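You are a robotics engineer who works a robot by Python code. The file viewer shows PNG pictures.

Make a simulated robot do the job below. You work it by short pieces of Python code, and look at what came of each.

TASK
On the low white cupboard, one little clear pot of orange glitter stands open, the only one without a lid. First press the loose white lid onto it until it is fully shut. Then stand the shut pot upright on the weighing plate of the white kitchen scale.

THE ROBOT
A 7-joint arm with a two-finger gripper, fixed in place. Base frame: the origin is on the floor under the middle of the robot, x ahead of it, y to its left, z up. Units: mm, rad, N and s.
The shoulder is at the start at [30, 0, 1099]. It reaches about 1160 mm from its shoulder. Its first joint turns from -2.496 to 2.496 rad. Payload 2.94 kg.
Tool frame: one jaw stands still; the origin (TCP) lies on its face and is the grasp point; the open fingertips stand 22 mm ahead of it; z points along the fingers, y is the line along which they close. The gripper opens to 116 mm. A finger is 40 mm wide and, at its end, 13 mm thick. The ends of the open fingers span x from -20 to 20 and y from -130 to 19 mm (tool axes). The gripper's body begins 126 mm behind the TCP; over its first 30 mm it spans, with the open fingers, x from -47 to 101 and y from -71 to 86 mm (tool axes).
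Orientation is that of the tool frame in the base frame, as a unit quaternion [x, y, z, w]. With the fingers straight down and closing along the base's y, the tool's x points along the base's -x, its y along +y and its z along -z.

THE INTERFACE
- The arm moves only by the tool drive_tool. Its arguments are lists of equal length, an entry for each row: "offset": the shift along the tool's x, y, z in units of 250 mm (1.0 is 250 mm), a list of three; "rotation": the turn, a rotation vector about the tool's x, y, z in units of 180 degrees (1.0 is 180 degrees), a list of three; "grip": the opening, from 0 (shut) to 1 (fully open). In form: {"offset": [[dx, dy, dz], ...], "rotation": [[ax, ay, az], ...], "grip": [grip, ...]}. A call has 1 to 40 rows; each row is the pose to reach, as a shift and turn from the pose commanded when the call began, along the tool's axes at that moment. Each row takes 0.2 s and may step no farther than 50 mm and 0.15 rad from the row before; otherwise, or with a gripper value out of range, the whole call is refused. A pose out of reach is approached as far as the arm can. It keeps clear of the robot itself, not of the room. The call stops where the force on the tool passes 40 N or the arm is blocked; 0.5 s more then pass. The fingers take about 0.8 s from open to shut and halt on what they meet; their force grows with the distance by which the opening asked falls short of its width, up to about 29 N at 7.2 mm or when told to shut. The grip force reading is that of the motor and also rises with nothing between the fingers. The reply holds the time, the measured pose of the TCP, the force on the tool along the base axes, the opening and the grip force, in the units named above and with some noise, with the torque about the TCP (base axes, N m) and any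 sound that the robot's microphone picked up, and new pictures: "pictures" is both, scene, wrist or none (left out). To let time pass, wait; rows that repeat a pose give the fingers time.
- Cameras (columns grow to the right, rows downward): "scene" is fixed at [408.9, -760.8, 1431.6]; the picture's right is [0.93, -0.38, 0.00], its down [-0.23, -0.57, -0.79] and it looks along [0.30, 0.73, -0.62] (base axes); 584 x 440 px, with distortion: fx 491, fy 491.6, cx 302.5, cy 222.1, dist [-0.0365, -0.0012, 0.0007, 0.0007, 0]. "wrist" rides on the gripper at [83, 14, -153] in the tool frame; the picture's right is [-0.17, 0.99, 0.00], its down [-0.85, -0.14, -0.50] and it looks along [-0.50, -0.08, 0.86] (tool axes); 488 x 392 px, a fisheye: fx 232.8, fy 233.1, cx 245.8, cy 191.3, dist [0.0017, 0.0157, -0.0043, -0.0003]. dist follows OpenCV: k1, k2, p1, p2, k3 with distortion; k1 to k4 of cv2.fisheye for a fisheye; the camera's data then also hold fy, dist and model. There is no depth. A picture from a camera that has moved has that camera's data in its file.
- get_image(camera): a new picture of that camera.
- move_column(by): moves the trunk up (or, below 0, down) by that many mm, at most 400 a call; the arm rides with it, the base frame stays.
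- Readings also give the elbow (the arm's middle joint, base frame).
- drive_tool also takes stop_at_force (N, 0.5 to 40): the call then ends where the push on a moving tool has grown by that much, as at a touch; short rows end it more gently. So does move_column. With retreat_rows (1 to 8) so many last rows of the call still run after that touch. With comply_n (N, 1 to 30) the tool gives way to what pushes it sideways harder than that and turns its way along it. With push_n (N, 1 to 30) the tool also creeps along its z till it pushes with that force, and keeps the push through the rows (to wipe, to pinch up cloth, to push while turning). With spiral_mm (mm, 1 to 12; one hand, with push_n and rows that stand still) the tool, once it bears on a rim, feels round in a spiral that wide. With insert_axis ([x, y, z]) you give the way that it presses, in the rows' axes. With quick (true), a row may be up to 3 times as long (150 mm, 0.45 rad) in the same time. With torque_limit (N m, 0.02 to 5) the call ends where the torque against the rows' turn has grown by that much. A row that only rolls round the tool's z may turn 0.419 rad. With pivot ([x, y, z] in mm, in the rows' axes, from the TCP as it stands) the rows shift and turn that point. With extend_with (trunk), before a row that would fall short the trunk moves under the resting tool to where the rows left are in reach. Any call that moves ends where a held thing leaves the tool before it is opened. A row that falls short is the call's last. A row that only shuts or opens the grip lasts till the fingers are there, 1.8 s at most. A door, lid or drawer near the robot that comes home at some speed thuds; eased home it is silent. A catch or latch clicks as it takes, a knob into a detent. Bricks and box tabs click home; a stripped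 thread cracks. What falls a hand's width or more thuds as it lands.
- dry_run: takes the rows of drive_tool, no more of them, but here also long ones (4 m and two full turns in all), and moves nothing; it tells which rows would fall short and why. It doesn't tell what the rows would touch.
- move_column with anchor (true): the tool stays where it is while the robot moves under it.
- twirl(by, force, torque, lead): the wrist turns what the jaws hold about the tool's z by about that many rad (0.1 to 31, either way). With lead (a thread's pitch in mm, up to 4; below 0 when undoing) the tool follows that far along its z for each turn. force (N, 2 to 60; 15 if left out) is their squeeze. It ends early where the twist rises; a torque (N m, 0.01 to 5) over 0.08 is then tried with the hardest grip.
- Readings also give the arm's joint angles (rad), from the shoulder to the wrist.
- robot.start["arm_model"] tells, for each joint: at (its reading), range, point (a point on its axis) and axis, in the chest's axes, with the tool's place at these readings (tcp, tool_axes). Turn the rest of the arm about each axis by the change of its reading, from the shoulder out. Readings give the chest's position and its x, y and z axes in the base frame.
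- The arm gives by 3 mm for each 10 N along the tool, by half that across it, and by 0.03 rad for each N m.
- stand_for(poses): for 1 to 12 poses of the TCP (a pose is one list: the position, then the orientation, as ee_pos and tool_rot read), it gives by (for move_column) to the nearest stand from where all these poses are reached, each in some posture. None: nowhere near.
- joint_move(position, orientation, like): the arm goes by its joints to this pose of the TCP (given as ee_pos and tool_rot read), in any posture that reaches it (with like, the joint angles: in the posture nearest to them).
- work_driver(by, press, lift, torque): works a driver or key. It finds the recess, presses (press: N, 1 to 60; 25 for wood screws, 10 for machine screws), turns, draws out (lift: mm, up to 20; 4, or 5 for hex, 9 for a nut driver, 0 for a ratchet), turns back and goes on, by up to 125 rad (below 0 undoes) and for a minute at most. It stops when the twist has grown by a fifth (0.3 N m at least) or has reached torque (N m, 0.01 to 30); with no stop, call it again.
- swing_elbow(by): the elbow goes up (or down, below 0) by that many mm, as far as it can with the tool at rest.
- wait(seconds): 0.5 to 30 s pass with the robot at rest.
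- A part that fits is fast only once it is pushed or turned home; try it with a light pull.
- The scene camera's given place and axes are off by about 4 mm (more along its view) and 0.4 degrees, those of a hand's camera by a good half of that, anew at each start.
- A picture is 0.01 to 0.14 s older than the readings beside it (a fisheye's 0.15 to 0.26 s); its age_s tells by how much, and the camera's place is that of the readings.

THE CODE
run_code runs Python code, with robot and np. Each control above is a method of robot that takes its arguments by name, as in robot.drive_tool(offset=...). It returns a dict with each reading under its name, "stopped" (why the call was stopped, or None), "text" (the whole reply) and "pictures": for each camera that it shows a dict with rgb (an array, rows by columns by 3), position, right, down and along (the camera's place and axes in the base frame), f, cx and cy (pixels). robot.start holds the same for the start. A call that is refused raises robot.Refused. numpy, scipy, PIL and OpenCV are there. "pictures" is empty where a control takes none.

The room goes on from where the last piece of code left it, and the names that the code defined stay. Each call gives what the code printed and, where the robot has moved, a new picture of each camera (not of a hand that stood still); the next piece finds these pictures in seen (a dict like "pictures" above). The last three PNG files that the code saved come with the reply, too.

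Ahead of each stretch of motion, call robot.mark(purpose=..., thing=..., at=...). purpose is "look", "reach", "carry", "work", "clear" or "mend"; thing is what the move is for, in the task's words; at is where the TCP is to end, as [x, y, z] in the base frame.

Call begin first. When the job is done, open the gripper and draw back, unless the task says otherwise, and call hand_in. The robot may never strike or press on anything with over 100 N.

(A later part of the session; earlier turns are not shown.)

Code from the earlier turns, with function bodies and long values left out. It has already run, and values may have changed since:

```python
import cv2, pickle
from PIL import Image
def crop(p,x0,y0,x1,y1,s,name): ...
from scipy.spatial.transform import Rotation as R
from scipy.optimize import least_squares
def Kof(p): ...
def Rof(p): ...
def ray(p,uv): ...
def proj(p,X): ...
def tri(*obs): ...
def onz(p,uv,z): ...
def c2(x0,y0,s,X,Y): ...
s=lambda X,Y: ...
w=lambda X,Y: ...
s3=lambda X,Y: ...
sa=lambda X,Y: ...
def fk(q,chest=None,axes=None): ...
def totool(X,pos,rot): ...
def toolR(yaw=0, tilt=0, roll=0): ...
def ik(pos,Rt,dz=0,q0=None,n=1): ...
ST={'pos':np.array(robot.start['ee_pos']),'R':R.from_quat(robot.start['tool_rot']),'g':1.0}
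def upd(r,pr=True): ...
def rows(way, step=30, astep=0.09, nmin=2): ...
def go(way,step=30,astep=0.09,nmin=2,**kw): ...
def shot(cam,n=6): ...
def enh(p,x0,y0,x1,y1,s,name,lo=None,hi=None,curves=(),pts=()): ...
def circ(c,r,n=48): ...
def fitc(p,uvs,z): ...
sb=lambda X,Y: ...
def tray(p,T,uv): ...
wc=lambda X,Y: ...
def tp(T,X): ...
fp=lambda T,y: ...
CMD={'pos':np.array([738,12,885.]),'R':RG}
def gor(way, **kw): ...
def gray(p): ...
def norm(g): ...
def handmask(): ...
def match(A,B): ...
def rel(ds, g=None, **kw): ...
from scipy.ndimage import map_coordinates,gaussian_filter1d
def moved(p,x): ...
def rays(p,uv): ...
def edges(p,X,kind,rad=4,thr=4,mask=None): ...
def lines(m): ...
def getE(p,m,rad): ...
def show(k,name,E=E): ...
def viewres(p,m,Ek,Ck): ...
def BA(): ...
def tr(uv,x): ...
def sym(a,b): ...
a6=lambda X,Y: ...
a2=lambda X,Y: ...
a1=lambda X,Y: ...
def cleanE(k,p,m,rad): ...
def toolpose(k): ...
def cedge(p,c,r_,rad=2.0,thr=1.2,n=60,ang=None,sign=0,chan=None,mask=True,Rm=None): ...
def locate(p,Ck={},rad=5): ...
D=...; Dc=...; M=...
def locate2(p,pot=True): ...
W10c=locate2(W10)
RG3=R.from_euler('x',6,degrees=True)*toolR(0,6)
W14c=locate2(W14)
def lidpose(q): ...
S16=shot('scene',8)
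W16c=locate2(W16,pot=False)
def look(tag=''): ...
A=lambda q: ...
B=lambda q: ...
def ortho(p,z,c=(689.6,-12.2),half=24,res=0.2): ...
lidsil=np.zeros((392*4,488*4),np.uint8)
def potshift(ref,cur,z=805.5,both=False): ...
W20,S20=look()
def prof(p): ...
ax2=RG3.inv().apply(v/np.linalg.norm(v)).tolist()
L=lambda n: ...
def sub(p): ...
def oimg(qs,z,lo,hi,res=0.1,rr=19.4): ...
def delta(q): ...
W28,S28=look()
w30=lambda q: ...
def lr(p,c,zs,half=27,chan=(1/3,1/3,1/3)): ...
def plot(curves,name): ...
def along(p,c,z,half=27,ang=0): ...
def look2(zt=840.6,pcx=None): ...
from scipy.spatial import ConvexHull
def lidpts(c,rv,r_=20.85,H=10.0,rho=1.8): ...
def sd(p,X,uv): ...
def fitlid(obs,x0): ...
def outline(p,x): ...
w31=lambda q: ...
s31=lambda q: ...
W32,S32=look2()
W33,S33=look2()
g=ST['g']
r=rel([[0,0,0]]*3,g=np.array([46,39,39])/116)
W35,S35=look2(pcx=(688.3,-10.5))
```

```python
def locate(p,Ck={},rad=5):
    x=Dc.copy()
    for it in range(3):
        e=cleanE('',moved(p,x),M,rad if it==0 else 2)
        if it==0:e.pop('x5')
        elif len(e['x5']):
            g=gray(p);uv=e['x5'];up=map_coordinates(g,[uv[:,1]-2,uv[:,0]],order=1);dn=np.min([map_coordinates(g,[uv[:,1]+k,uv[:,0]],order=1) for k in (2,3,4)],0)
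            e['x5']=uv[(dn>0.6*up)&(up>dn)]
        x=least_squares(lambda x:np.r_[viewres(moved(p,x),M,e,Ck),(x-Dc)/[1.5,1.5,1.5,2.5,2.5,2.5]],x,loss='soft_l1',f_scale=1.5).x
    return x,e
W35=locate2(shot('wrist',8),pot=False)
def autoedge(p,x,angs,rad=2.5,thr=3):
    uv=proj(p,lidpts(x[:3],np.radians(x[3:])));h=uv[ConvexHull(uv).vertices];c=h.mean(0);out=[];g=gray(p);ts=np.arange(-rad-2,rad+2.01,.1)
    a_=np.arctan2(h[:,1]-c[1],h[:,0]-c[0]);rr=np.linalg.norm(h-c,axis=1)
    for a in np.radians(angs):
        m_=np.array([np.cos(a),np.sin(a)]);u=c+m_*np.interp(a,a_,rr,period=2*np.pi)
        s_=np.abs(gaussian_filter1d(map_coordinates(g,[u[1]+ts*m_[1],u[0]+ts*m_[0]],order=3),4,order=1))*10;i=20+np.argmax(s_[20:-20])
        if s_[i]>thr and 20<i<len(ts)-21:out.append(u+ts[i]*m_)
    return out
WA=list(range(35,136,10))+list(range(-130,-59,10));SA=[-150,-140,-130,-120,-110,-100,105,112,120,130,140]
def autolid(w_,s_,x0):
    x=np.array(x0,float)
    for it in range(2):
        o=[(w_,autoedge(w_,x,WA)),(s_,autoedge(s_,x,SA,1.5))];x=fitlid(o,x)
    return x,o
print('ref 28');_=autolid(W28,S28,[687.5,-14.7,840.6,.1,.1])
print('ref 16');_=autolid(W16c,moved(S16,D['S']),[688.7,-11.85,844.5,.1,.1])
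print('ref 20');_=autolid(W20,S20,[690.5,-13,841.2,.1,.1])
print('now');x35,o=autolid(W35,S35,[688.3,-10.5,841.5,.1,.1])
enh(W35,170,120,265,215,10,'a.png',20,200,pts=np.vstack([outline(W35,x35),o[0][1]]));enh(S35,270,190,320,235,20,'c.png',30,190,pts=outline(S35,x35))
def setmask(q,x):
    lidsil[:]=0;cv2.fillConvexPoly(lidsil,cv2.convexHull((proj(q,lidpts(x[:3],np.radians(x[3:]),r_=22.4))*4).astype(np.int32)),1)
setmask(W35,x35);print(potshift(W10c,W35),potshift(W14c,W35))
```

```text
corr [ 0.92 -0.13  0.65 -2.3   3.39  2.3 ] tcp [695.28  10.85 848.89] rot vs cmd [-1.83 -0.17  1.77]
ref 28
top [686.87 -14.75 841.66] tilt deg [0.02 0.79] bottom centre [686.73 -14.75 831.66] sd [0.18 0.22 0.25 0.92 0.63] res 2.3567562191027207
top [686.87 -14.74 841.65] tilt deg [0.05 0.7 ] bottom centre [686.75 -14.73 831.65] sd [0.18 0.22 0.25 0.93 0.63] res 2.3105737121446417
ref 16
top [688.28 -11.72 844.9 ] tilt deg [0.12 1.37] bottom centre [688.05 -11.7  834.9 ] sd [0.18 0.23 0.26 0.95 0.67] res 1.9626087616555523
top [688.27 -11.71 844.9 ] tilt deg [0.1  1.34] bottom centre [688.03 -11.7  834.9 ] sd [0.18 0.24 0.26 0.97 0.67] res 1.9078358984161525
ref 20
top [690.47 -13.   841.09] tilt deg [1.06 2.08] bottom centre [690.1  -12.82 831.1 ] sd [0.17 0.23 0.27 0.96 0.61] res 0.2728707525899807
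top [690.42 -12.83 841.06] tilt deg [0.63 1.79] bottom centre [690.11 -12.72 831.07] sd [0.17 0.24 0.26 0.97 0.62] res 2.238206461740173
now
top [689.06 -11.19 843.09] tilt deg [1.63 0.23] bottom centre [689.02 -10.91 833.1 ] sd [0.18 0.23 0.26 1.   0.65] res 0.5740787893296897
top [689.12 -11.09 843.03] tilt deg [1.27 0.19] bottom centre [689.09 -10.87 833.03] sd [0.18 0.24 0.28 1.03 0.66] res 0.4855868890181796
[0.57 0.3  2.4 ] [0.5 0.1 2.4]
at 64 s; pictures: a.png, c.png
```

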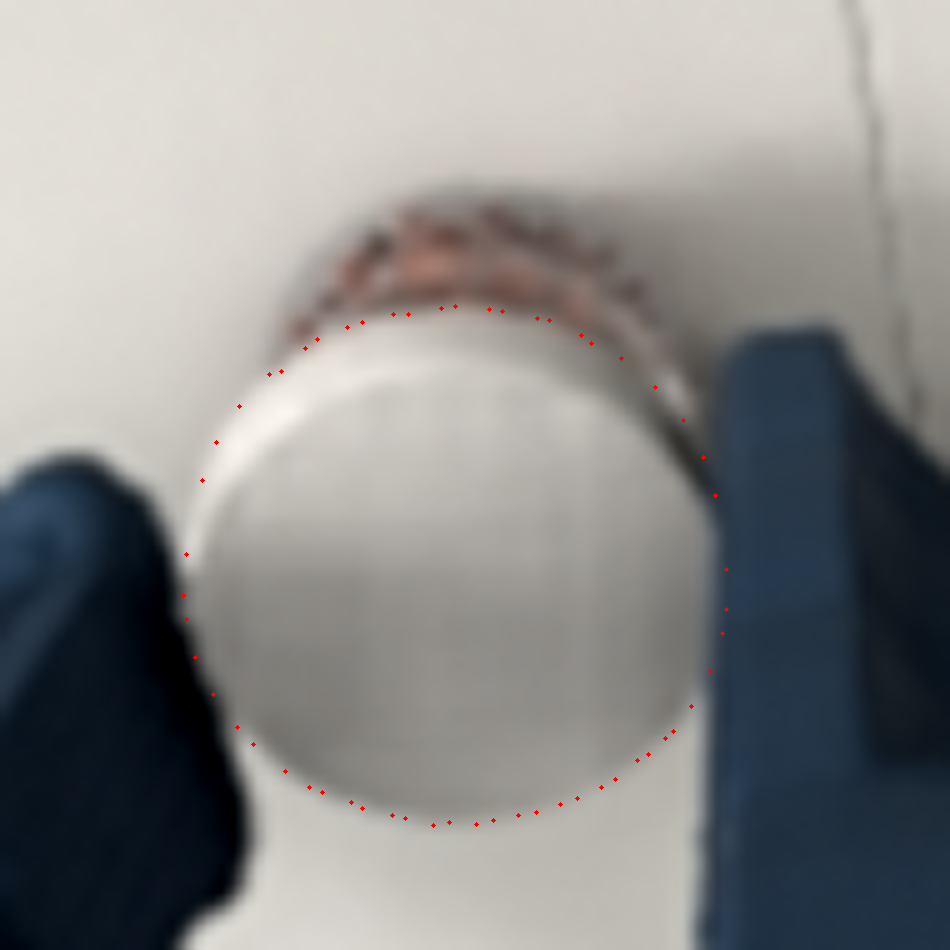

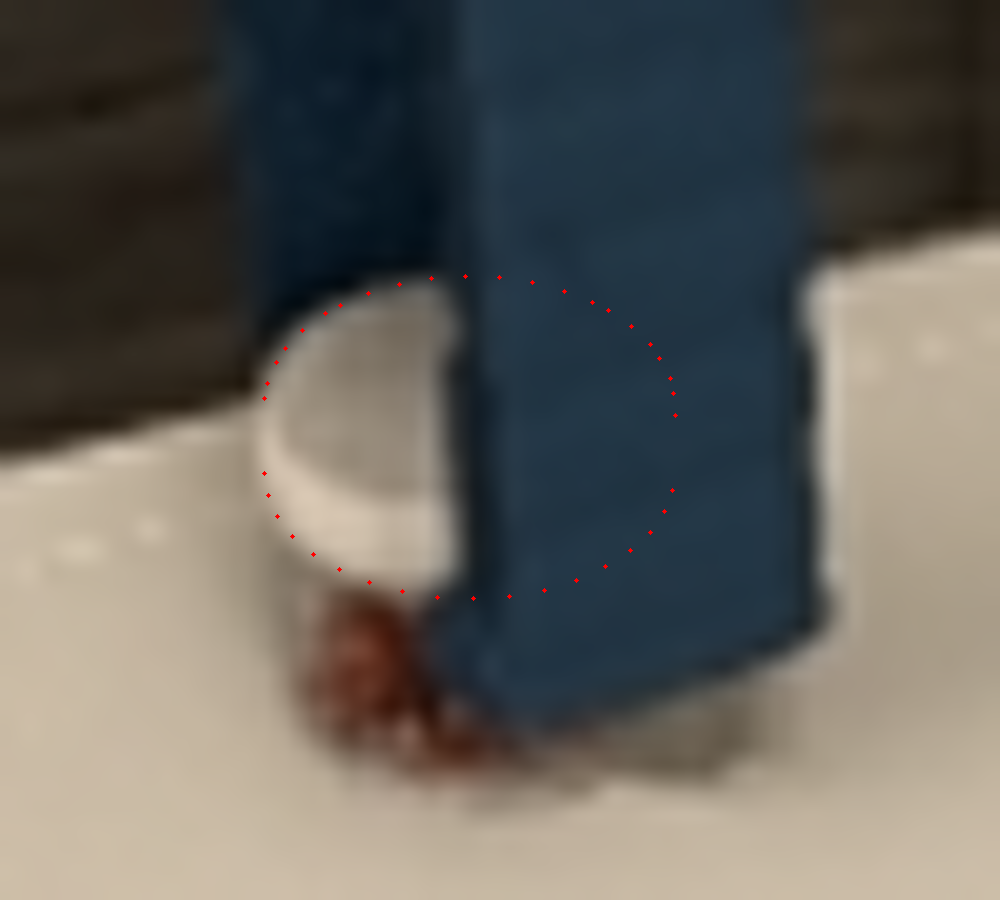

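```python
B35=np.array([689.6,-10.9,832.0]);BT=W35['Rt'].inv().apply(B35-W35['tcp']);LR=W35['Rt'].inv()
POT=np.array([689.2,-9.7])
def potfind(cur,guess):
    out=[]
    for ref in (W10c,W14c):
        q=dict(cur);off=np.r_[np.array(guess)-[689.0,-12.2],0];q['position']=cur['position']-off;a=potshift(ref,q);out.append(np.r_[a[0],a[1:]+guess])
    print('pot',out);return np.mean(out,0)[1:]
def look3():
    global POT
    q=locate2(shot('wrist',8),pot=False);s_=moved(shot('scene',8),D['S'])
    Bq=q['tcp']+q['Rt'].apply(BT);Rl=q['Rt']*LR;n=Rl.apply([0,0,1]);x=np.r_[Bq+10*n,np.degrees([-n[1],n[0]])]
    POT=potfind(q,POT);print('lid bottom',Bq,'tilt',x[3:],'delta',Bq[:2]-POT);q['B']=Bq
    cv=[circ([*POT,801.5],19.1,24)]
    enh(q,165,115,270,215,10,'b.png',20,200,curves=cv,pts=outline(q,x));enh(s_,270,190,320,235,20,'c.png',30,190,curves=cv,pts=outline(s_,x));return q,s_
POT=potfind(W35,POT)
def Rl(yaw,tilt): return R.from_euler('z',yaw,degrees=True)*R.from_euler('x',-tilt,degrees=True)*RG3
def lidrows(steps,**kw):
    # steps: (shift of the lid's bottom centre, tool orientation), from the commanded pose
    R0=CMD['R'];off=[(R0.inv().apply(np.array(d,float)-Rr.apply(BT)+R0.apply(BT))/250).tolist() for d,Rr in steps]
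    rot=[((R0.inv()*Rr).as_rotvec()/np.pi).tolist() for d,Rr in steps]
    r=upd(robot.drive_tool(offset=off,rotation=rot,grip=[ST['g']]*len(steps),**kw))
    CMD['pos']=ST['pos'].copy();CMD['R']=steps[-1][1] if r['stopped'] is None else ST['R'];return r
uu=np.array([np.sin(np.radians(10)),np.cos(np.radians(10)),0])
d=np.r_[POT,836]+2.2*uu-B35
ST['g']=36/116
r=lidrows([([0,0,3],RG3)]+[(np.r_[d[:2]*t,d[2]+1],Rl(-10*t,8*t)) for t in (0.2,0.5,0.8)]+[(d,Rl(-10,8))]*3)
W36,S36=look3()
```

```text
pot [array([  0.58, 689.3 ,  -9.4 ]), array([  0.54, 689.1 ,  -9.3 ])]
time: 65.7
ee_pos: [698.5, 16.7, 850.0]
tool_rot: [0.085, 0.995, -0.021, 0.054]
wrist_force: [0.0, 0.3, 0.0]
mean force: [0.09, -0.37, 0.07]
wrist_torque: [0.01, 0.01, 0.01]
grip_width: 43.1
grasp_force: 28.2
joint angles: [0.229, 0.344, -0.216, 0.218, 0.171, 0.367, 0.258]
elbow: [466.7, 22.5, 1264.6]
joints allow a turn about the tool's z of: [2.618, -3.491]
trunk travel left (down, up): [-129.0, 361.0]
chest position: [3.2, -0.0, 1034.9]
chest axes: [[1.0, 0.0, -0.0023], [0.0, 1.0, 0.0], [0.0023, 0.0, 1.0]]
corr [ 2.16  0.55 -1.28 -2.44  4.48  1.41] tcp [699.79  16.08 848.79] rot vs cmd [ 0.96 -3.44  2.77]
pot [array([  0.62, 689.2 ,  -9.65]), array([  0.59, 689.1 ,  -9.35])]
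lid bottom [690.12  -6.43 834.99] tilt [-7.7   1.16] delta [0.97 3.07]
at 66 s; pictures: scene, wrist, b.png, c.png
```

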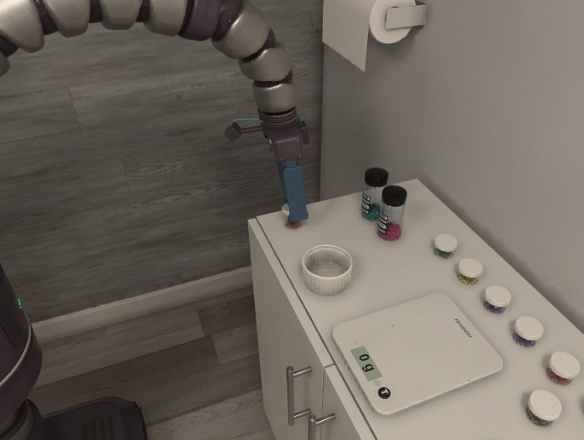

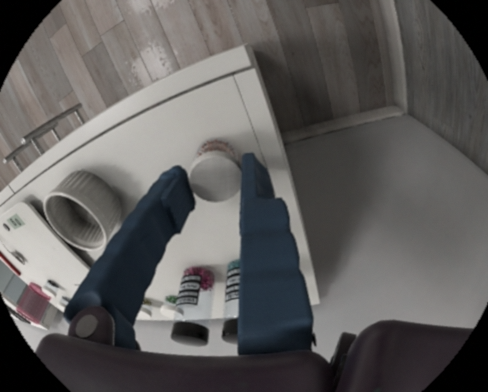

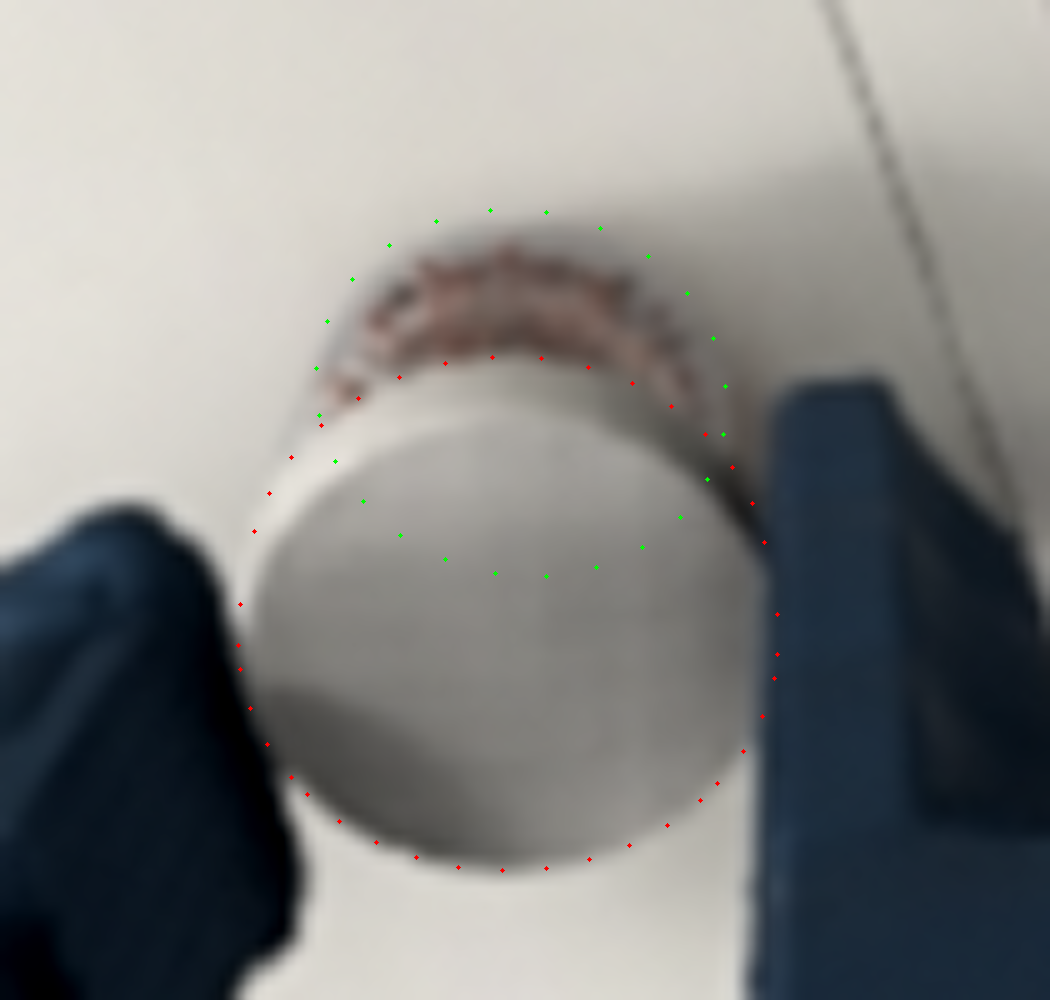

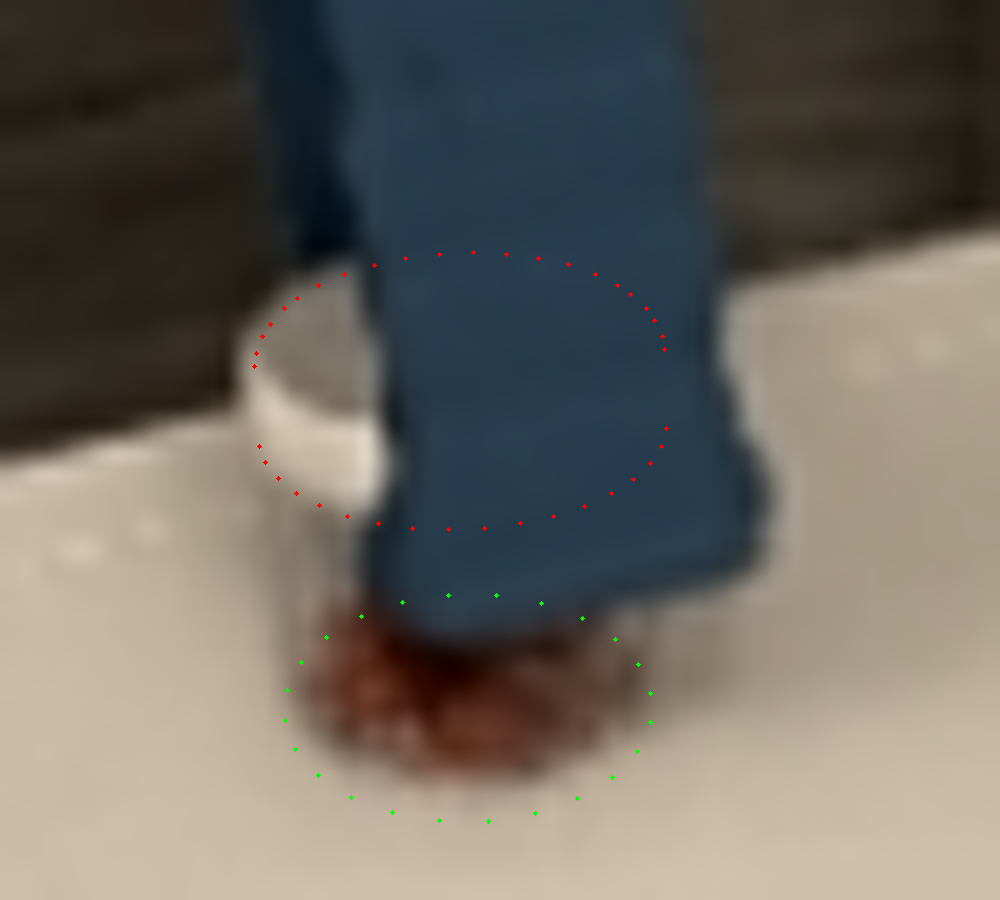

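```python
robot.mark(purpose='work',thing='loose white lid onto the pot of orange glitter',at=[698,10,845])
d0=np.array([-0.6,-0.8,-3.3])
st=[(d0*[1,1,t],Rl(-10,8)) for t in (0.35,0.7,1)]+[(d0-uu*t,Rl(-10,8)) for t in (0.9,1.8,2.7,3.6,4.5,4.5,4.5)]
r=lidrows(st,stop_at_force=3)
W37,S37=look3()
```

```text
time: 67.9
ee_pos: [697.7, 12.0, 847.8]
tool_rot: [0.084, 0.995, -0.021, 0.054]
wrist_force: [0.4, 1.0, 2.2]
mean force: [-0.14, 0.17, 1.97]
wrist_torque: [0.02, 0.03, -0.03]
grip_width: 43.1
grasp_force: 28.8
joint angles: [0.232, 0.342, -0.213, 0.223, 0.171, 0.363, 0.246]
elbow: [466.6, 17.7, 1266.4]
joints allow a turn about the tool's z of: [2.618, -3.491]
trunk travel left (down, up): [-129.0, 361.0]
chest position: [3.1, 0.1, 1035.0]
chest axes: [[1.0, 0.0, -0.0022], [0.0, 1.0, -0.0001], [0.0022, 0.0001, 1.0]]
corr [ 0.51  0.12 -0.02 -1.8   3.84  4.5 ] tcp [697.52   9.83 846.51] rot vs cmd [ 0.98 -1.84  5.75]
pot [array([  0.23, 689.25, -11.9 ]), array([  0.23, 689.05,  -7.4 ])]
lid bottom [687.89 -12.71 832.72] tilt [-7.7   1.23] delta [-1.26 -3.06]
at 68 s; pictures: scene, wrist, b.png, c.png
```

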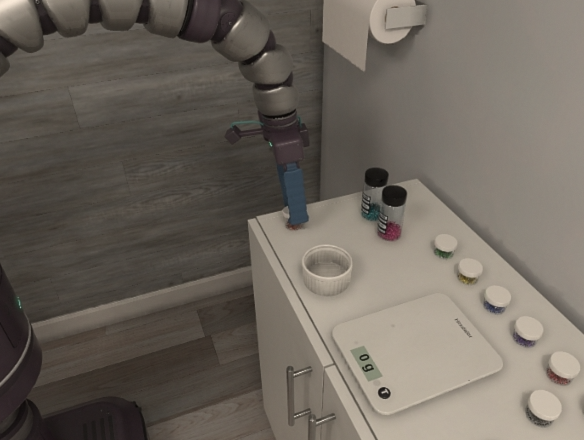

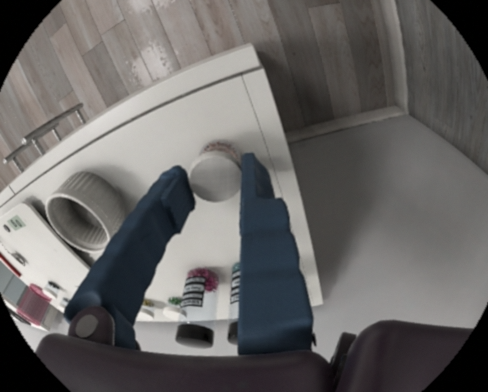

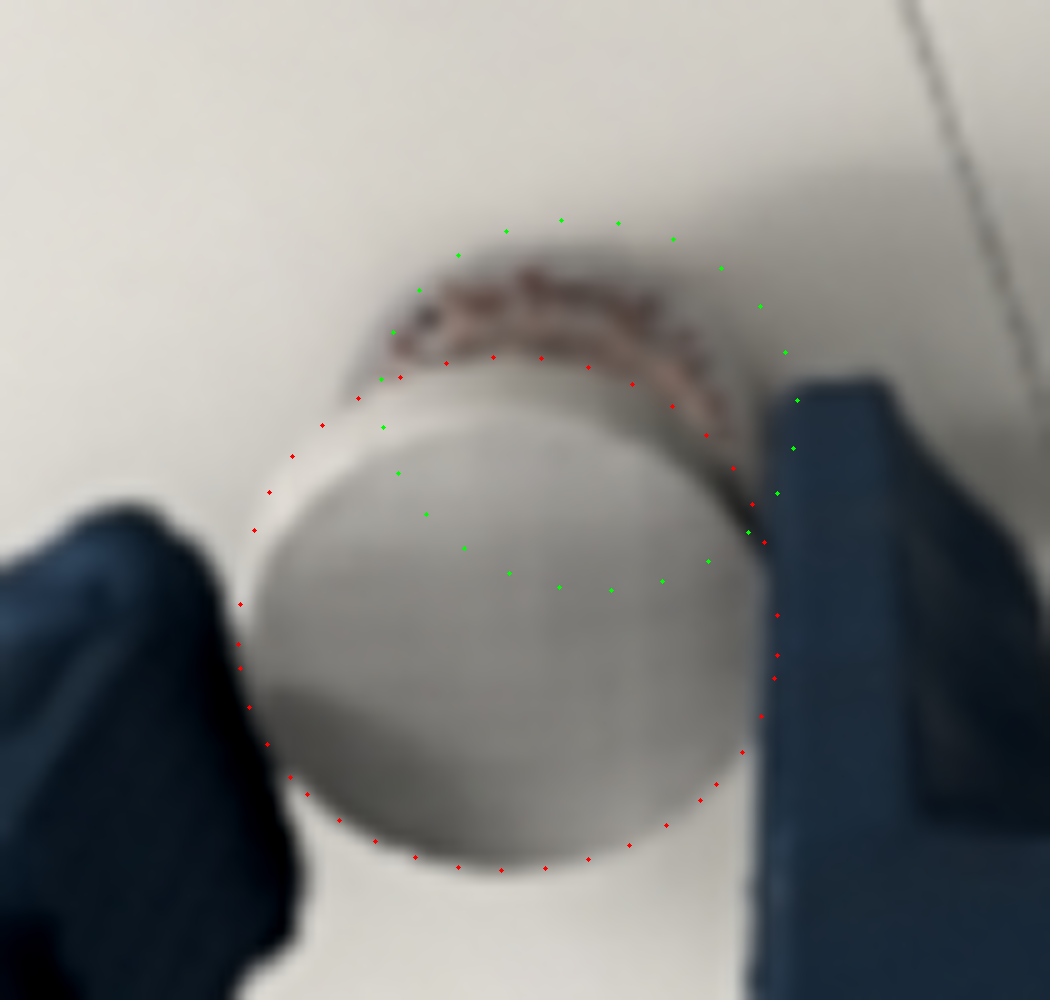

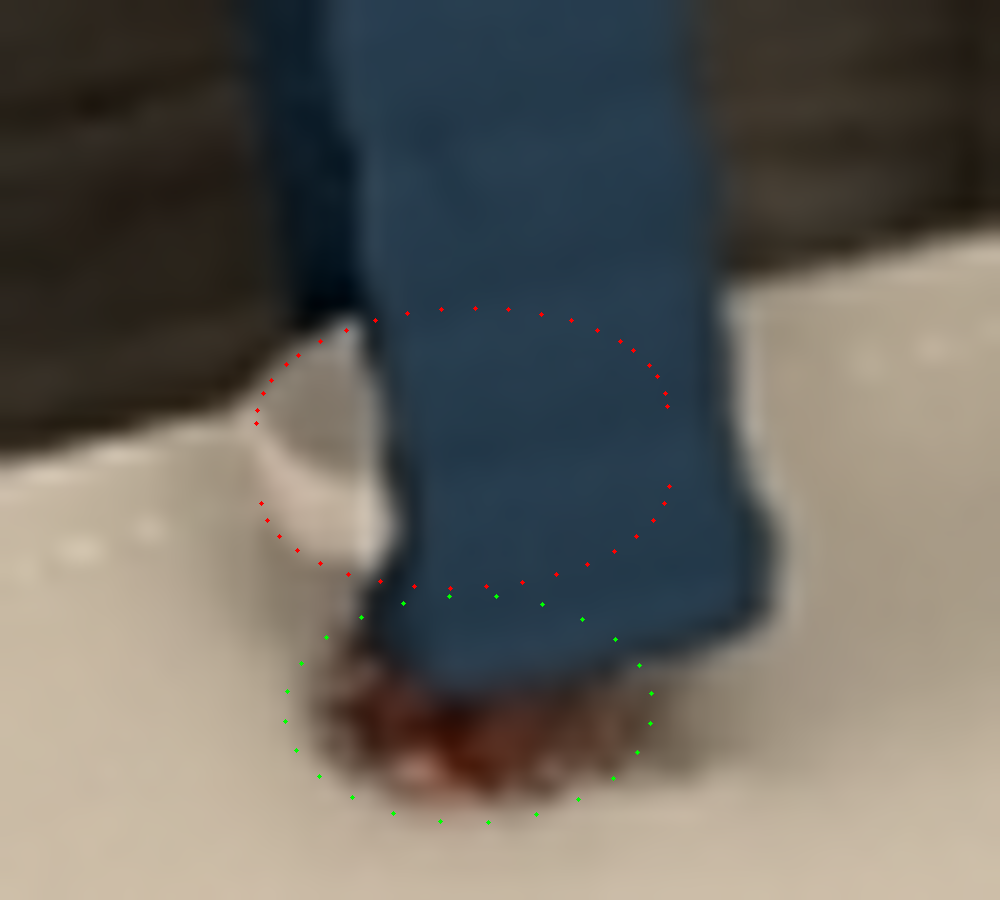

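```python
POT=potfind(W37,[689,-13.2]);print(W37['B'],W37['B'][:2]-POT)
Image.fromarray(np.hstack([oimg([W36],806.5,30,230,rr=17.5),oimg([W37],806.5,30,230,rr=17.5)])).save('a.png')
```

```text
pot [array([  0.52, 688.9 , -13.8 ]), array([  0.54, 688.7 , -13.7 ])]
[687.89 -12.71 832.72] [-0.91  1.04]
at 68 s; pictures: a.png
```

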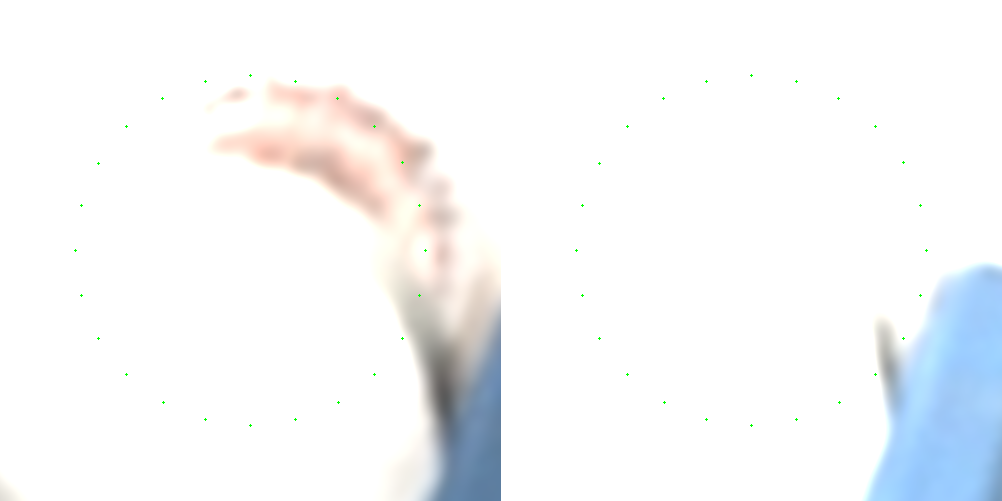

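```python
st=[(np.array([0.3,0,-3.0])*t-uu*1.5*t,Rl(-10,8)) for t in (0.25,0.5,0.75,1,1,1)]
r=lidrows(st,stop_at_force=10)
POT=POT-uu[:2]*1.5
W38,S38=look3()
def cop(r,q):
    F=np.array(r.get('mean force',r['wrist_force']));T=np.array(r['wrist_torque'])*1000;z=831-q['tcp'][2]
    print('CoP rel lid centre',np.array([(z*F[0]-T[1])/F[2],(T[0]+z*F[1])/F[2]])+q['tcp'][:2]-q['B'][:2])
cop(r,W38)
```

```text
time: 69.3
ee_pos: [697.2, 11.1, 848.1]
tool_rot: [0.084, 0.995, -0.021, 0.054]
wrist_force: [0.7, 2.2, 6.2]
mean force: [-0.55, 1.08, 6.7]
wrist_torque: [0.02, -0.02, 0.05]
grip_width: 43.1
grasp_force: 27.8
joint angles: [0.232, 0.342, -0.213, 0.223, 0.169, 0.361, 0.244]
elbow: [467.6, 18.0, 1262.8]
joints allow a turn about the tool's z of: [2.618, -3.491]
trunk travel left (down, up): [-129.0, 361.0]
chest position: [2.8, 0.1, 1035.0]
chest axes: [[1.0, 0.0, -0.0018], [0.0, 1.0, -0.0001], [0.0018, 0.0001, 1.0]]
corr [ 0.98 -0.5  -1.46 -1.4   5.42  2.14] tcp [697.58   9.24 845.84] rot vs cmd [ 0.73 -2.53  5.4 ]
pot [array([  0.57, 688.84, -14.33]), array([  0.58, 688.64, -14.23])]
lid bottom [687.95 -13.3  832.06] tilt [-7.71  1.19] delta [-0.79  0.98]
CoP rel lid centre [13.82 23.13]
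at 69 s; pictures: scene, wrist, b.png, c.png
```

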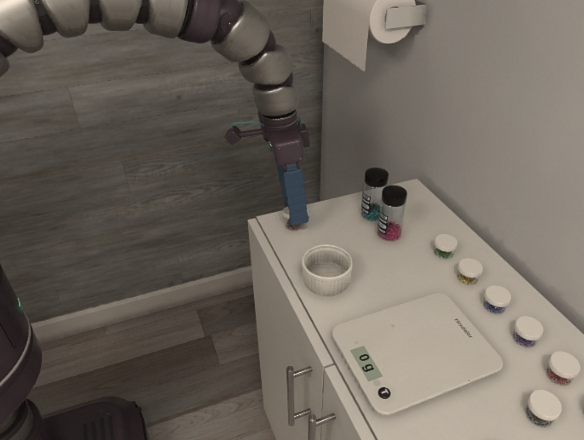

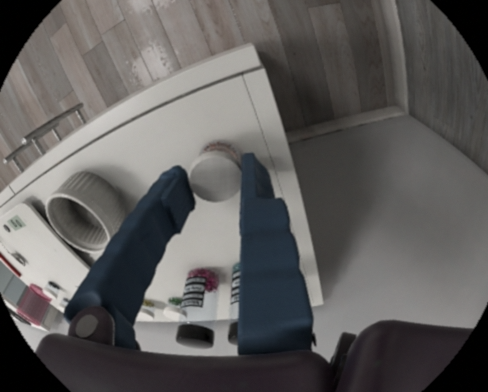

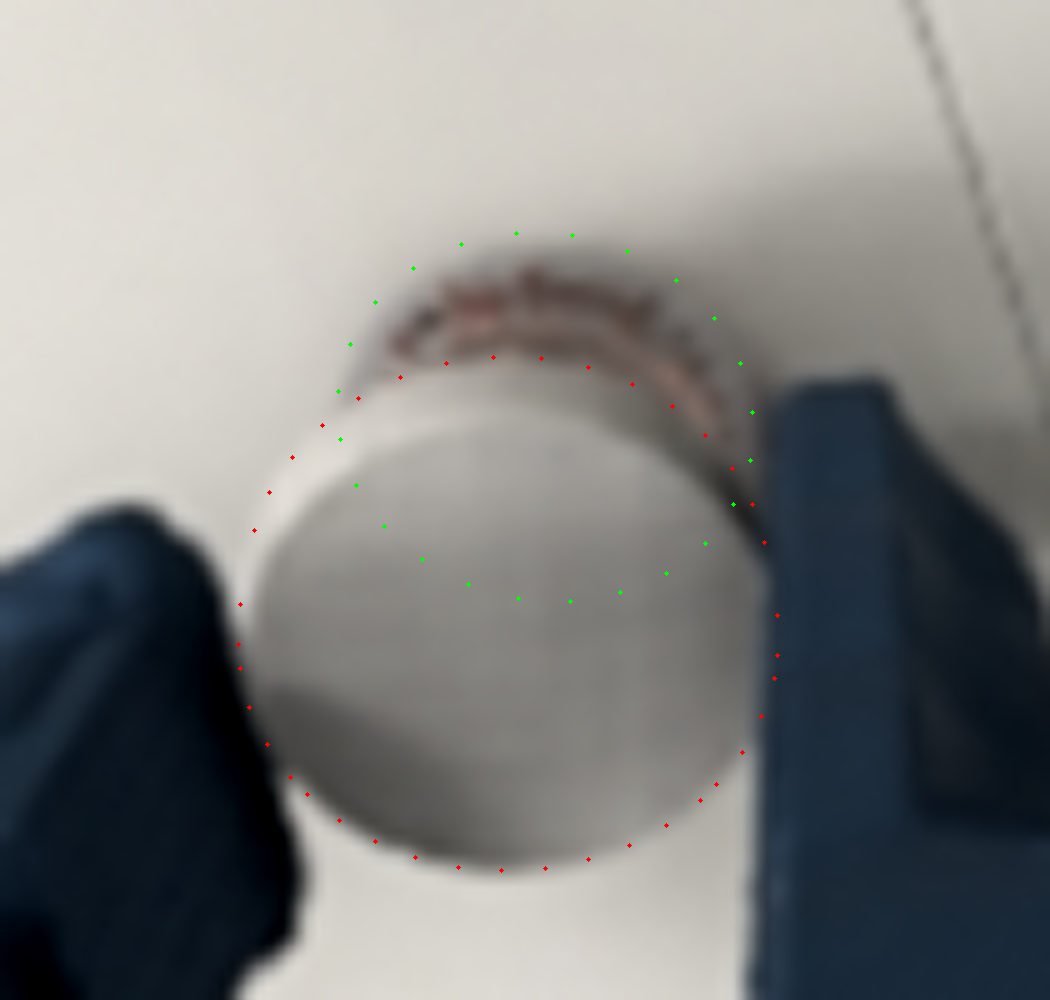

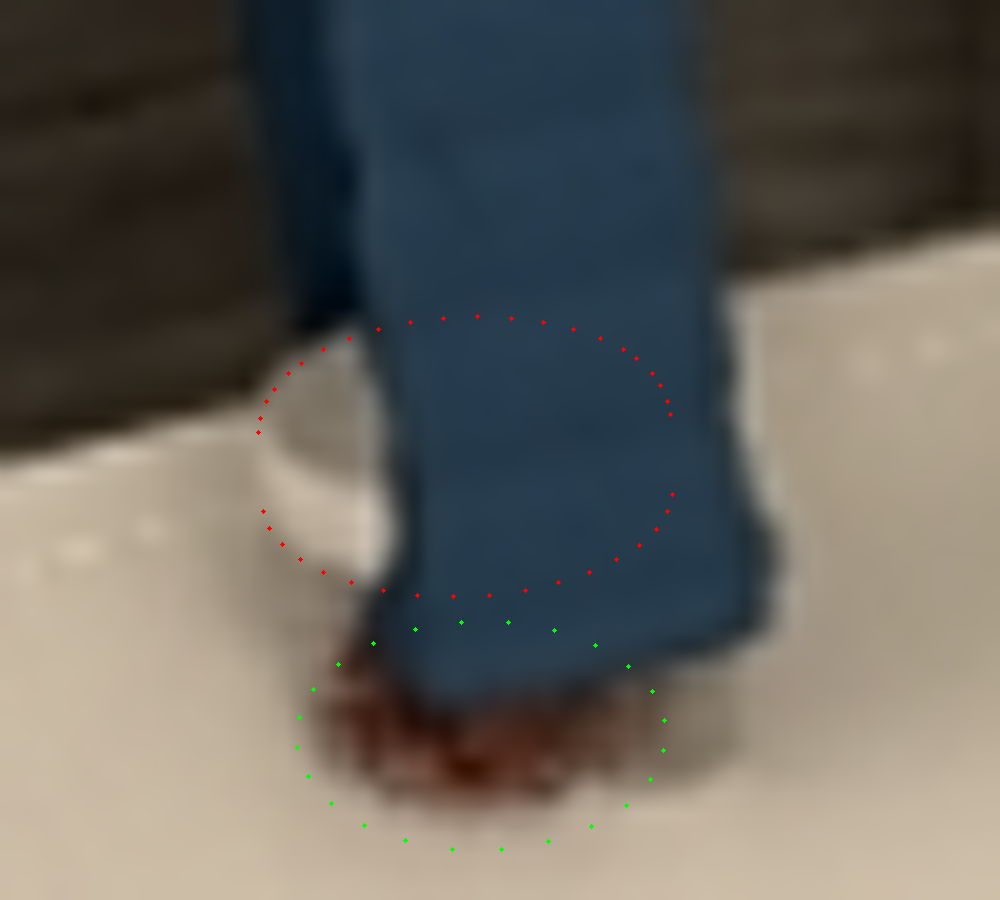

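```python
robot.mark(purpose='mend',thing='loose white lid onto the pot of orange glitter',at=[699,14,844])
d=np.array([1.5,2.9,0])
st=[([0,0,3.5],Rl(-10,8)),([0,0,6.5],Rl(-10,8)),(d*0.6+[0,0,7.5],Rl(-10,10)),(d+[0,0,7.5],Rl(-10,12)),(d+[0,0,7.5],Rl(-10,12)),(d+[0,0,7.5],Rl(-10,12))]
r=lidrows(st)
W39,S39=look3()
e_=np.r_[POT+4*uu[:2],831.6]-W39['B'];print(e_)
st=[(e_*[1,1,t],Rl(-10,12)) for t in (0.1,0.3,0.55,0.8,1,1,1,1)]
r=lidrows(st,stop_at_force=3)
W40,S40=look3()
```

```text
time: 70.8
ee_pos: [699.0, 13.6, 848.6]
tool_rot: [0.082, 0.994, -0.055, 0.051]
wrist_force: [-0.4, -0.1, -0.3]
mean force: [0.15, -0.08, -0.01]
wrist_torque: [0.02, 0.02, 0.01]
grip_width: 43.1
grasp_force: 28.8
joint angles: [0.237, 0.351, -0.243, 0.202, 0.106, 0.387, 0.328]
elbow: [470.3, 34.0, 1257.3]
joints allow a turn about the tool's z of: [2.618, -3.491]
trunk travel left (down, up): [-129.0, 361.0]
chest position: [3.3, 0.1, 1034.9]
chest axes: [[1.0, 0.0, -0.0023], [0.0, 1.0, -0.0001], [0.0023, 0.0001, 1.0]]
corr [ 1.37  0.05  1.15 -1.78  5.61  1.29] tcp [699.42  12.56 849.78] rot vs cmd [-0.78  0.59  4.3 ]
pot [array([  0.58, 688.64, -14.88]), array([  0.54, 688.64, -14.78])]
lid bottom [689.58 -10.88 837.76] tilt [-11.68   2.04] delta [0.94 3.95]
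[-0.24 -0.01 -6.16]
time: 72.6
ee_pos: [698.5, 13.7, 843.2]
tool_rot: [0.082, 0.994, -0.055, 0.051]
wrist_force: [0.2, -1.0, -0.1]
mean force: [0.08, -0.06, -0.07]
wrist_torque: [0.01, 0.03, -0.02]
grip_width: 43.1
grasp_force: 29.2
joint angles: [0.237, 0.354, -0.244, 0.206, 0.105, 0.38, 0.33]
elbow: [471.2, 33.3, 1255.4]
joints allow a turn about the tool's z of: [2.618, -3.491]
trunk travel left (down, up): [-129.0, 361.0]
chest position: [3.3, 0.1, 1034.9]
chest axes: [[1.0, 0.0, -0.0023], [0.0, 1.0, -0.0001], [0.0023, 0.0001, 1.0]]
corr [ 1.77  0.03  0.13 -1.54  5.64  2.12] tcp [698.76  12.35 842.93] rot vs cmd [0.72 0.24 4.23]
pot [array([  0.5 , 688.04, -15.23]), array([  0.53, 687.94, -15.13])]
lid bottom [688.92 -11.07 830.87] tilt [-11.6    2.02] delta [0.93 4.11]
at 73 s; pictures: scene, wrist, b.png, c.png
```

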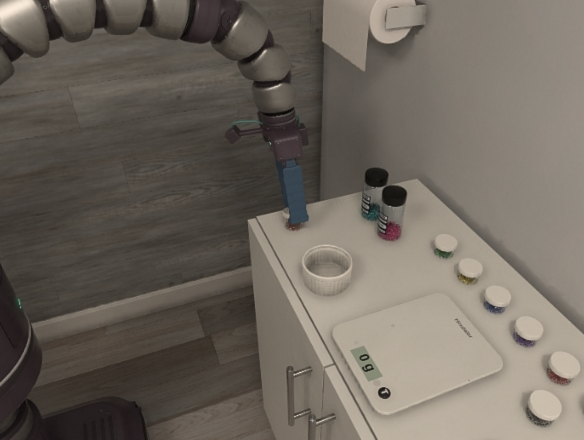

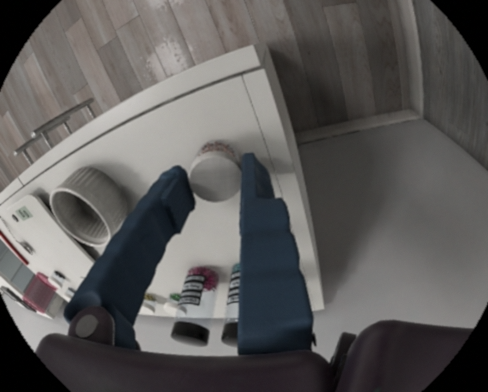

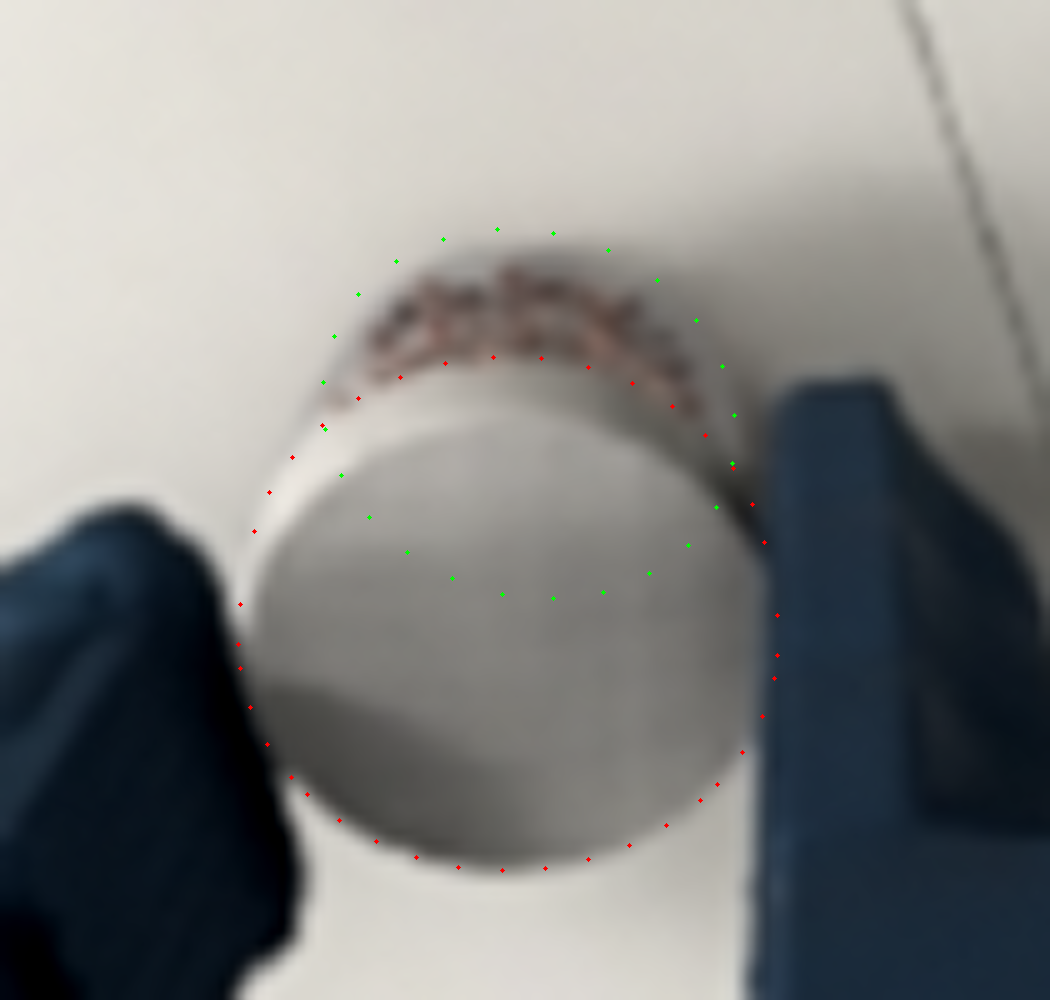

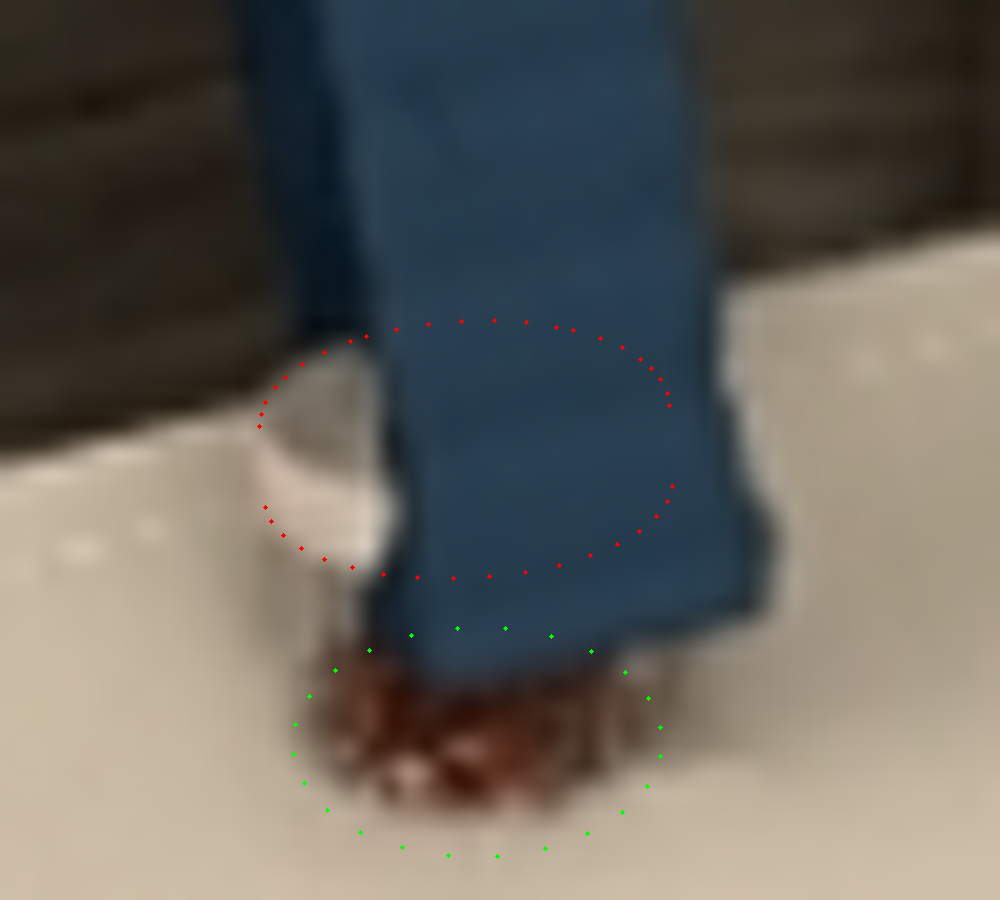

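```python
robot.mark(purpose='work',thing='loose white lid onto the pot of orange glitter',at=[698,7,843])
st=[(-uu*t,Rl(-10,12)) for t in (0.8,1.6,2.4,3.2,4.0,4.8,5.5,5.5,5.5)]
r=lidrows(st,stop_at_force=3)
POT=POT-uu[:2]*3.5
W41,S41=look3()
```

```text
time: 74.6
ee_pos: [696.9, 8.2, 844.4]
tool_rot: [0.082, 0.994, -0.055, 0.051]
wrist_force: [0.4, 0.6, 0.5]
mean force: [-0.37, -0.07, 0.26]
wrist_torque: [0.02, 0.01, -0.02]
grip_width: 43.1
grasp_force: 27.9
joint angles: [0.241, 0.353, -0.241, 0.208, 0.106, 0.379, 0.319]
elbow: [469.3, 31.6, 1257.8]
joints allow a turn about the tool's z of: [2.618, -3.491]
trunk travel left (down, up): [-129.0, 361.0]
chest position: [3.3, 0.1, 1034.9]
chest axes: [[1.0, 0.0, -0.0023], [0.0, 1.0, -0.0001], [0.0023, 0.0001, 1.0]]
corr [ 1.16 -0.01 -0.98 -2.43  3.64  1.69] tcp [697.96   6.81 842.32] rot vs cmd [-0.16 -1.52  3.47]
pot [array([  0.49, 686.88, -19.32]), array([  0.39, 686.68, -19.72])]
lid bottom [688.13 -16.61 830.27] tilt [-11.64   1.93] delta [1.34 2.91]
at 75 s; pictures: scene, wrist, b.png, c.png
```

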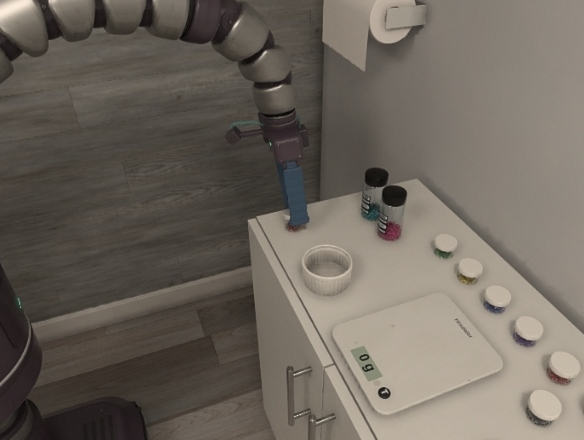

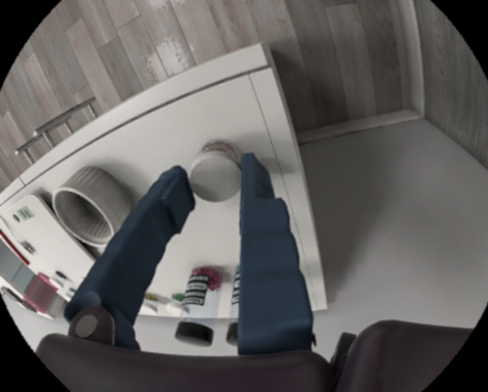

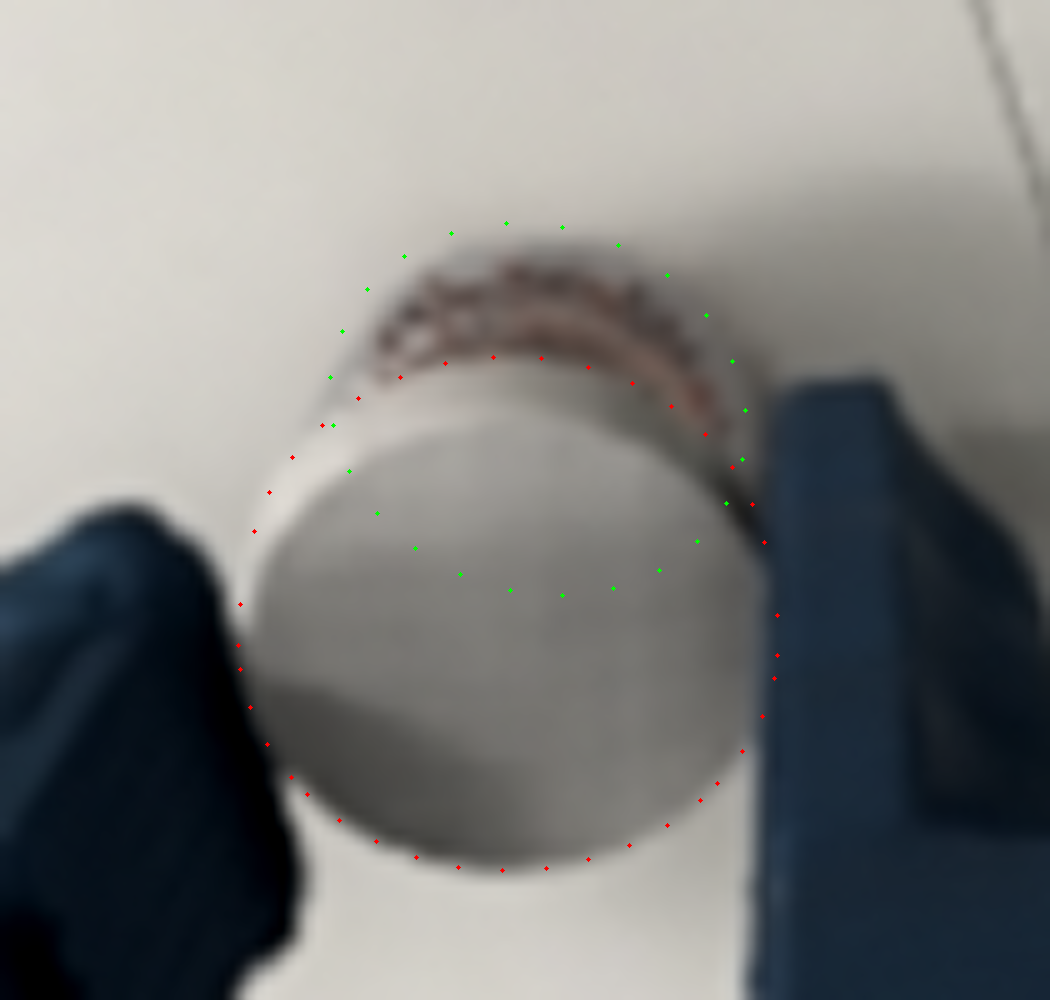

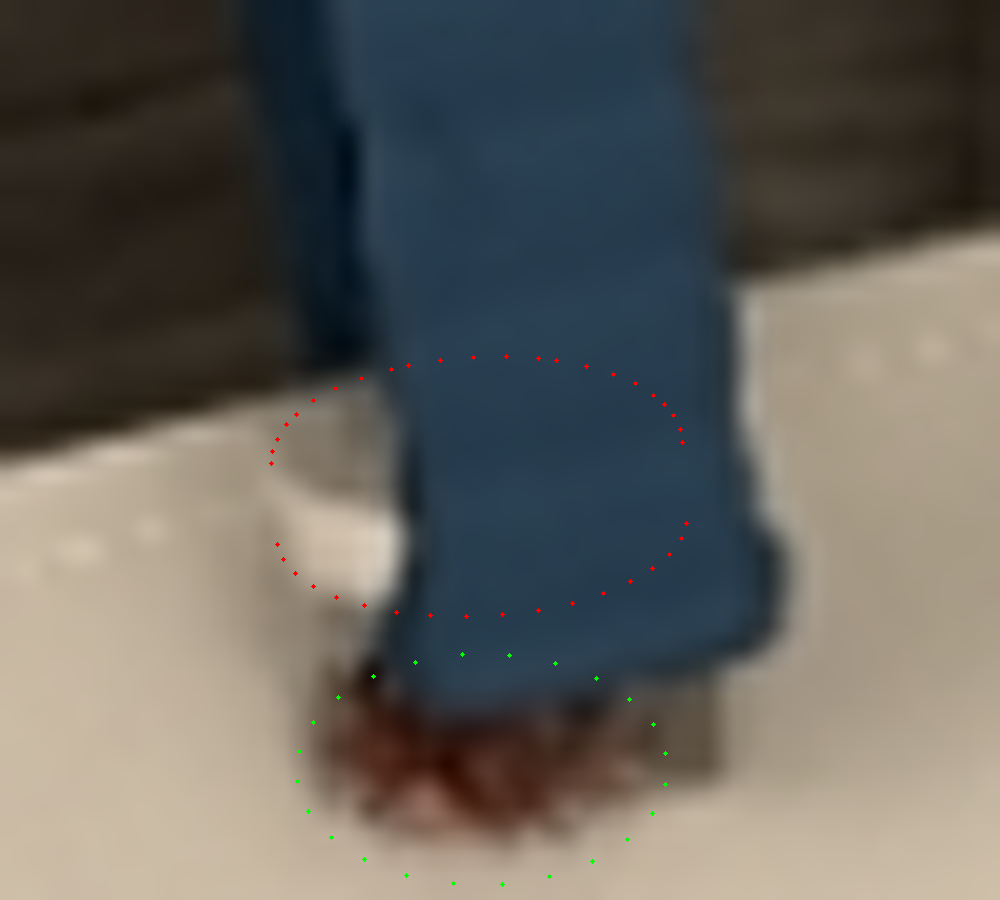

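```python
import inspect
w=robot.get_image(camera='wrist'); s=robot.get_image(camera='scene')
print(w['text'])
from PIL import Image
Image.fromarray(w['pictures']['wrist']['rgb']).resize((488*2,392*2),Image.LANCZOS).save('a.png')
Image.fromarray(s['pictures']['scene']['rgb']).resize((584*2,440*2),Image.LANCZOS).save('b.png')
```

```text
taken
at 75 s; pictures: a.png, b.png
```

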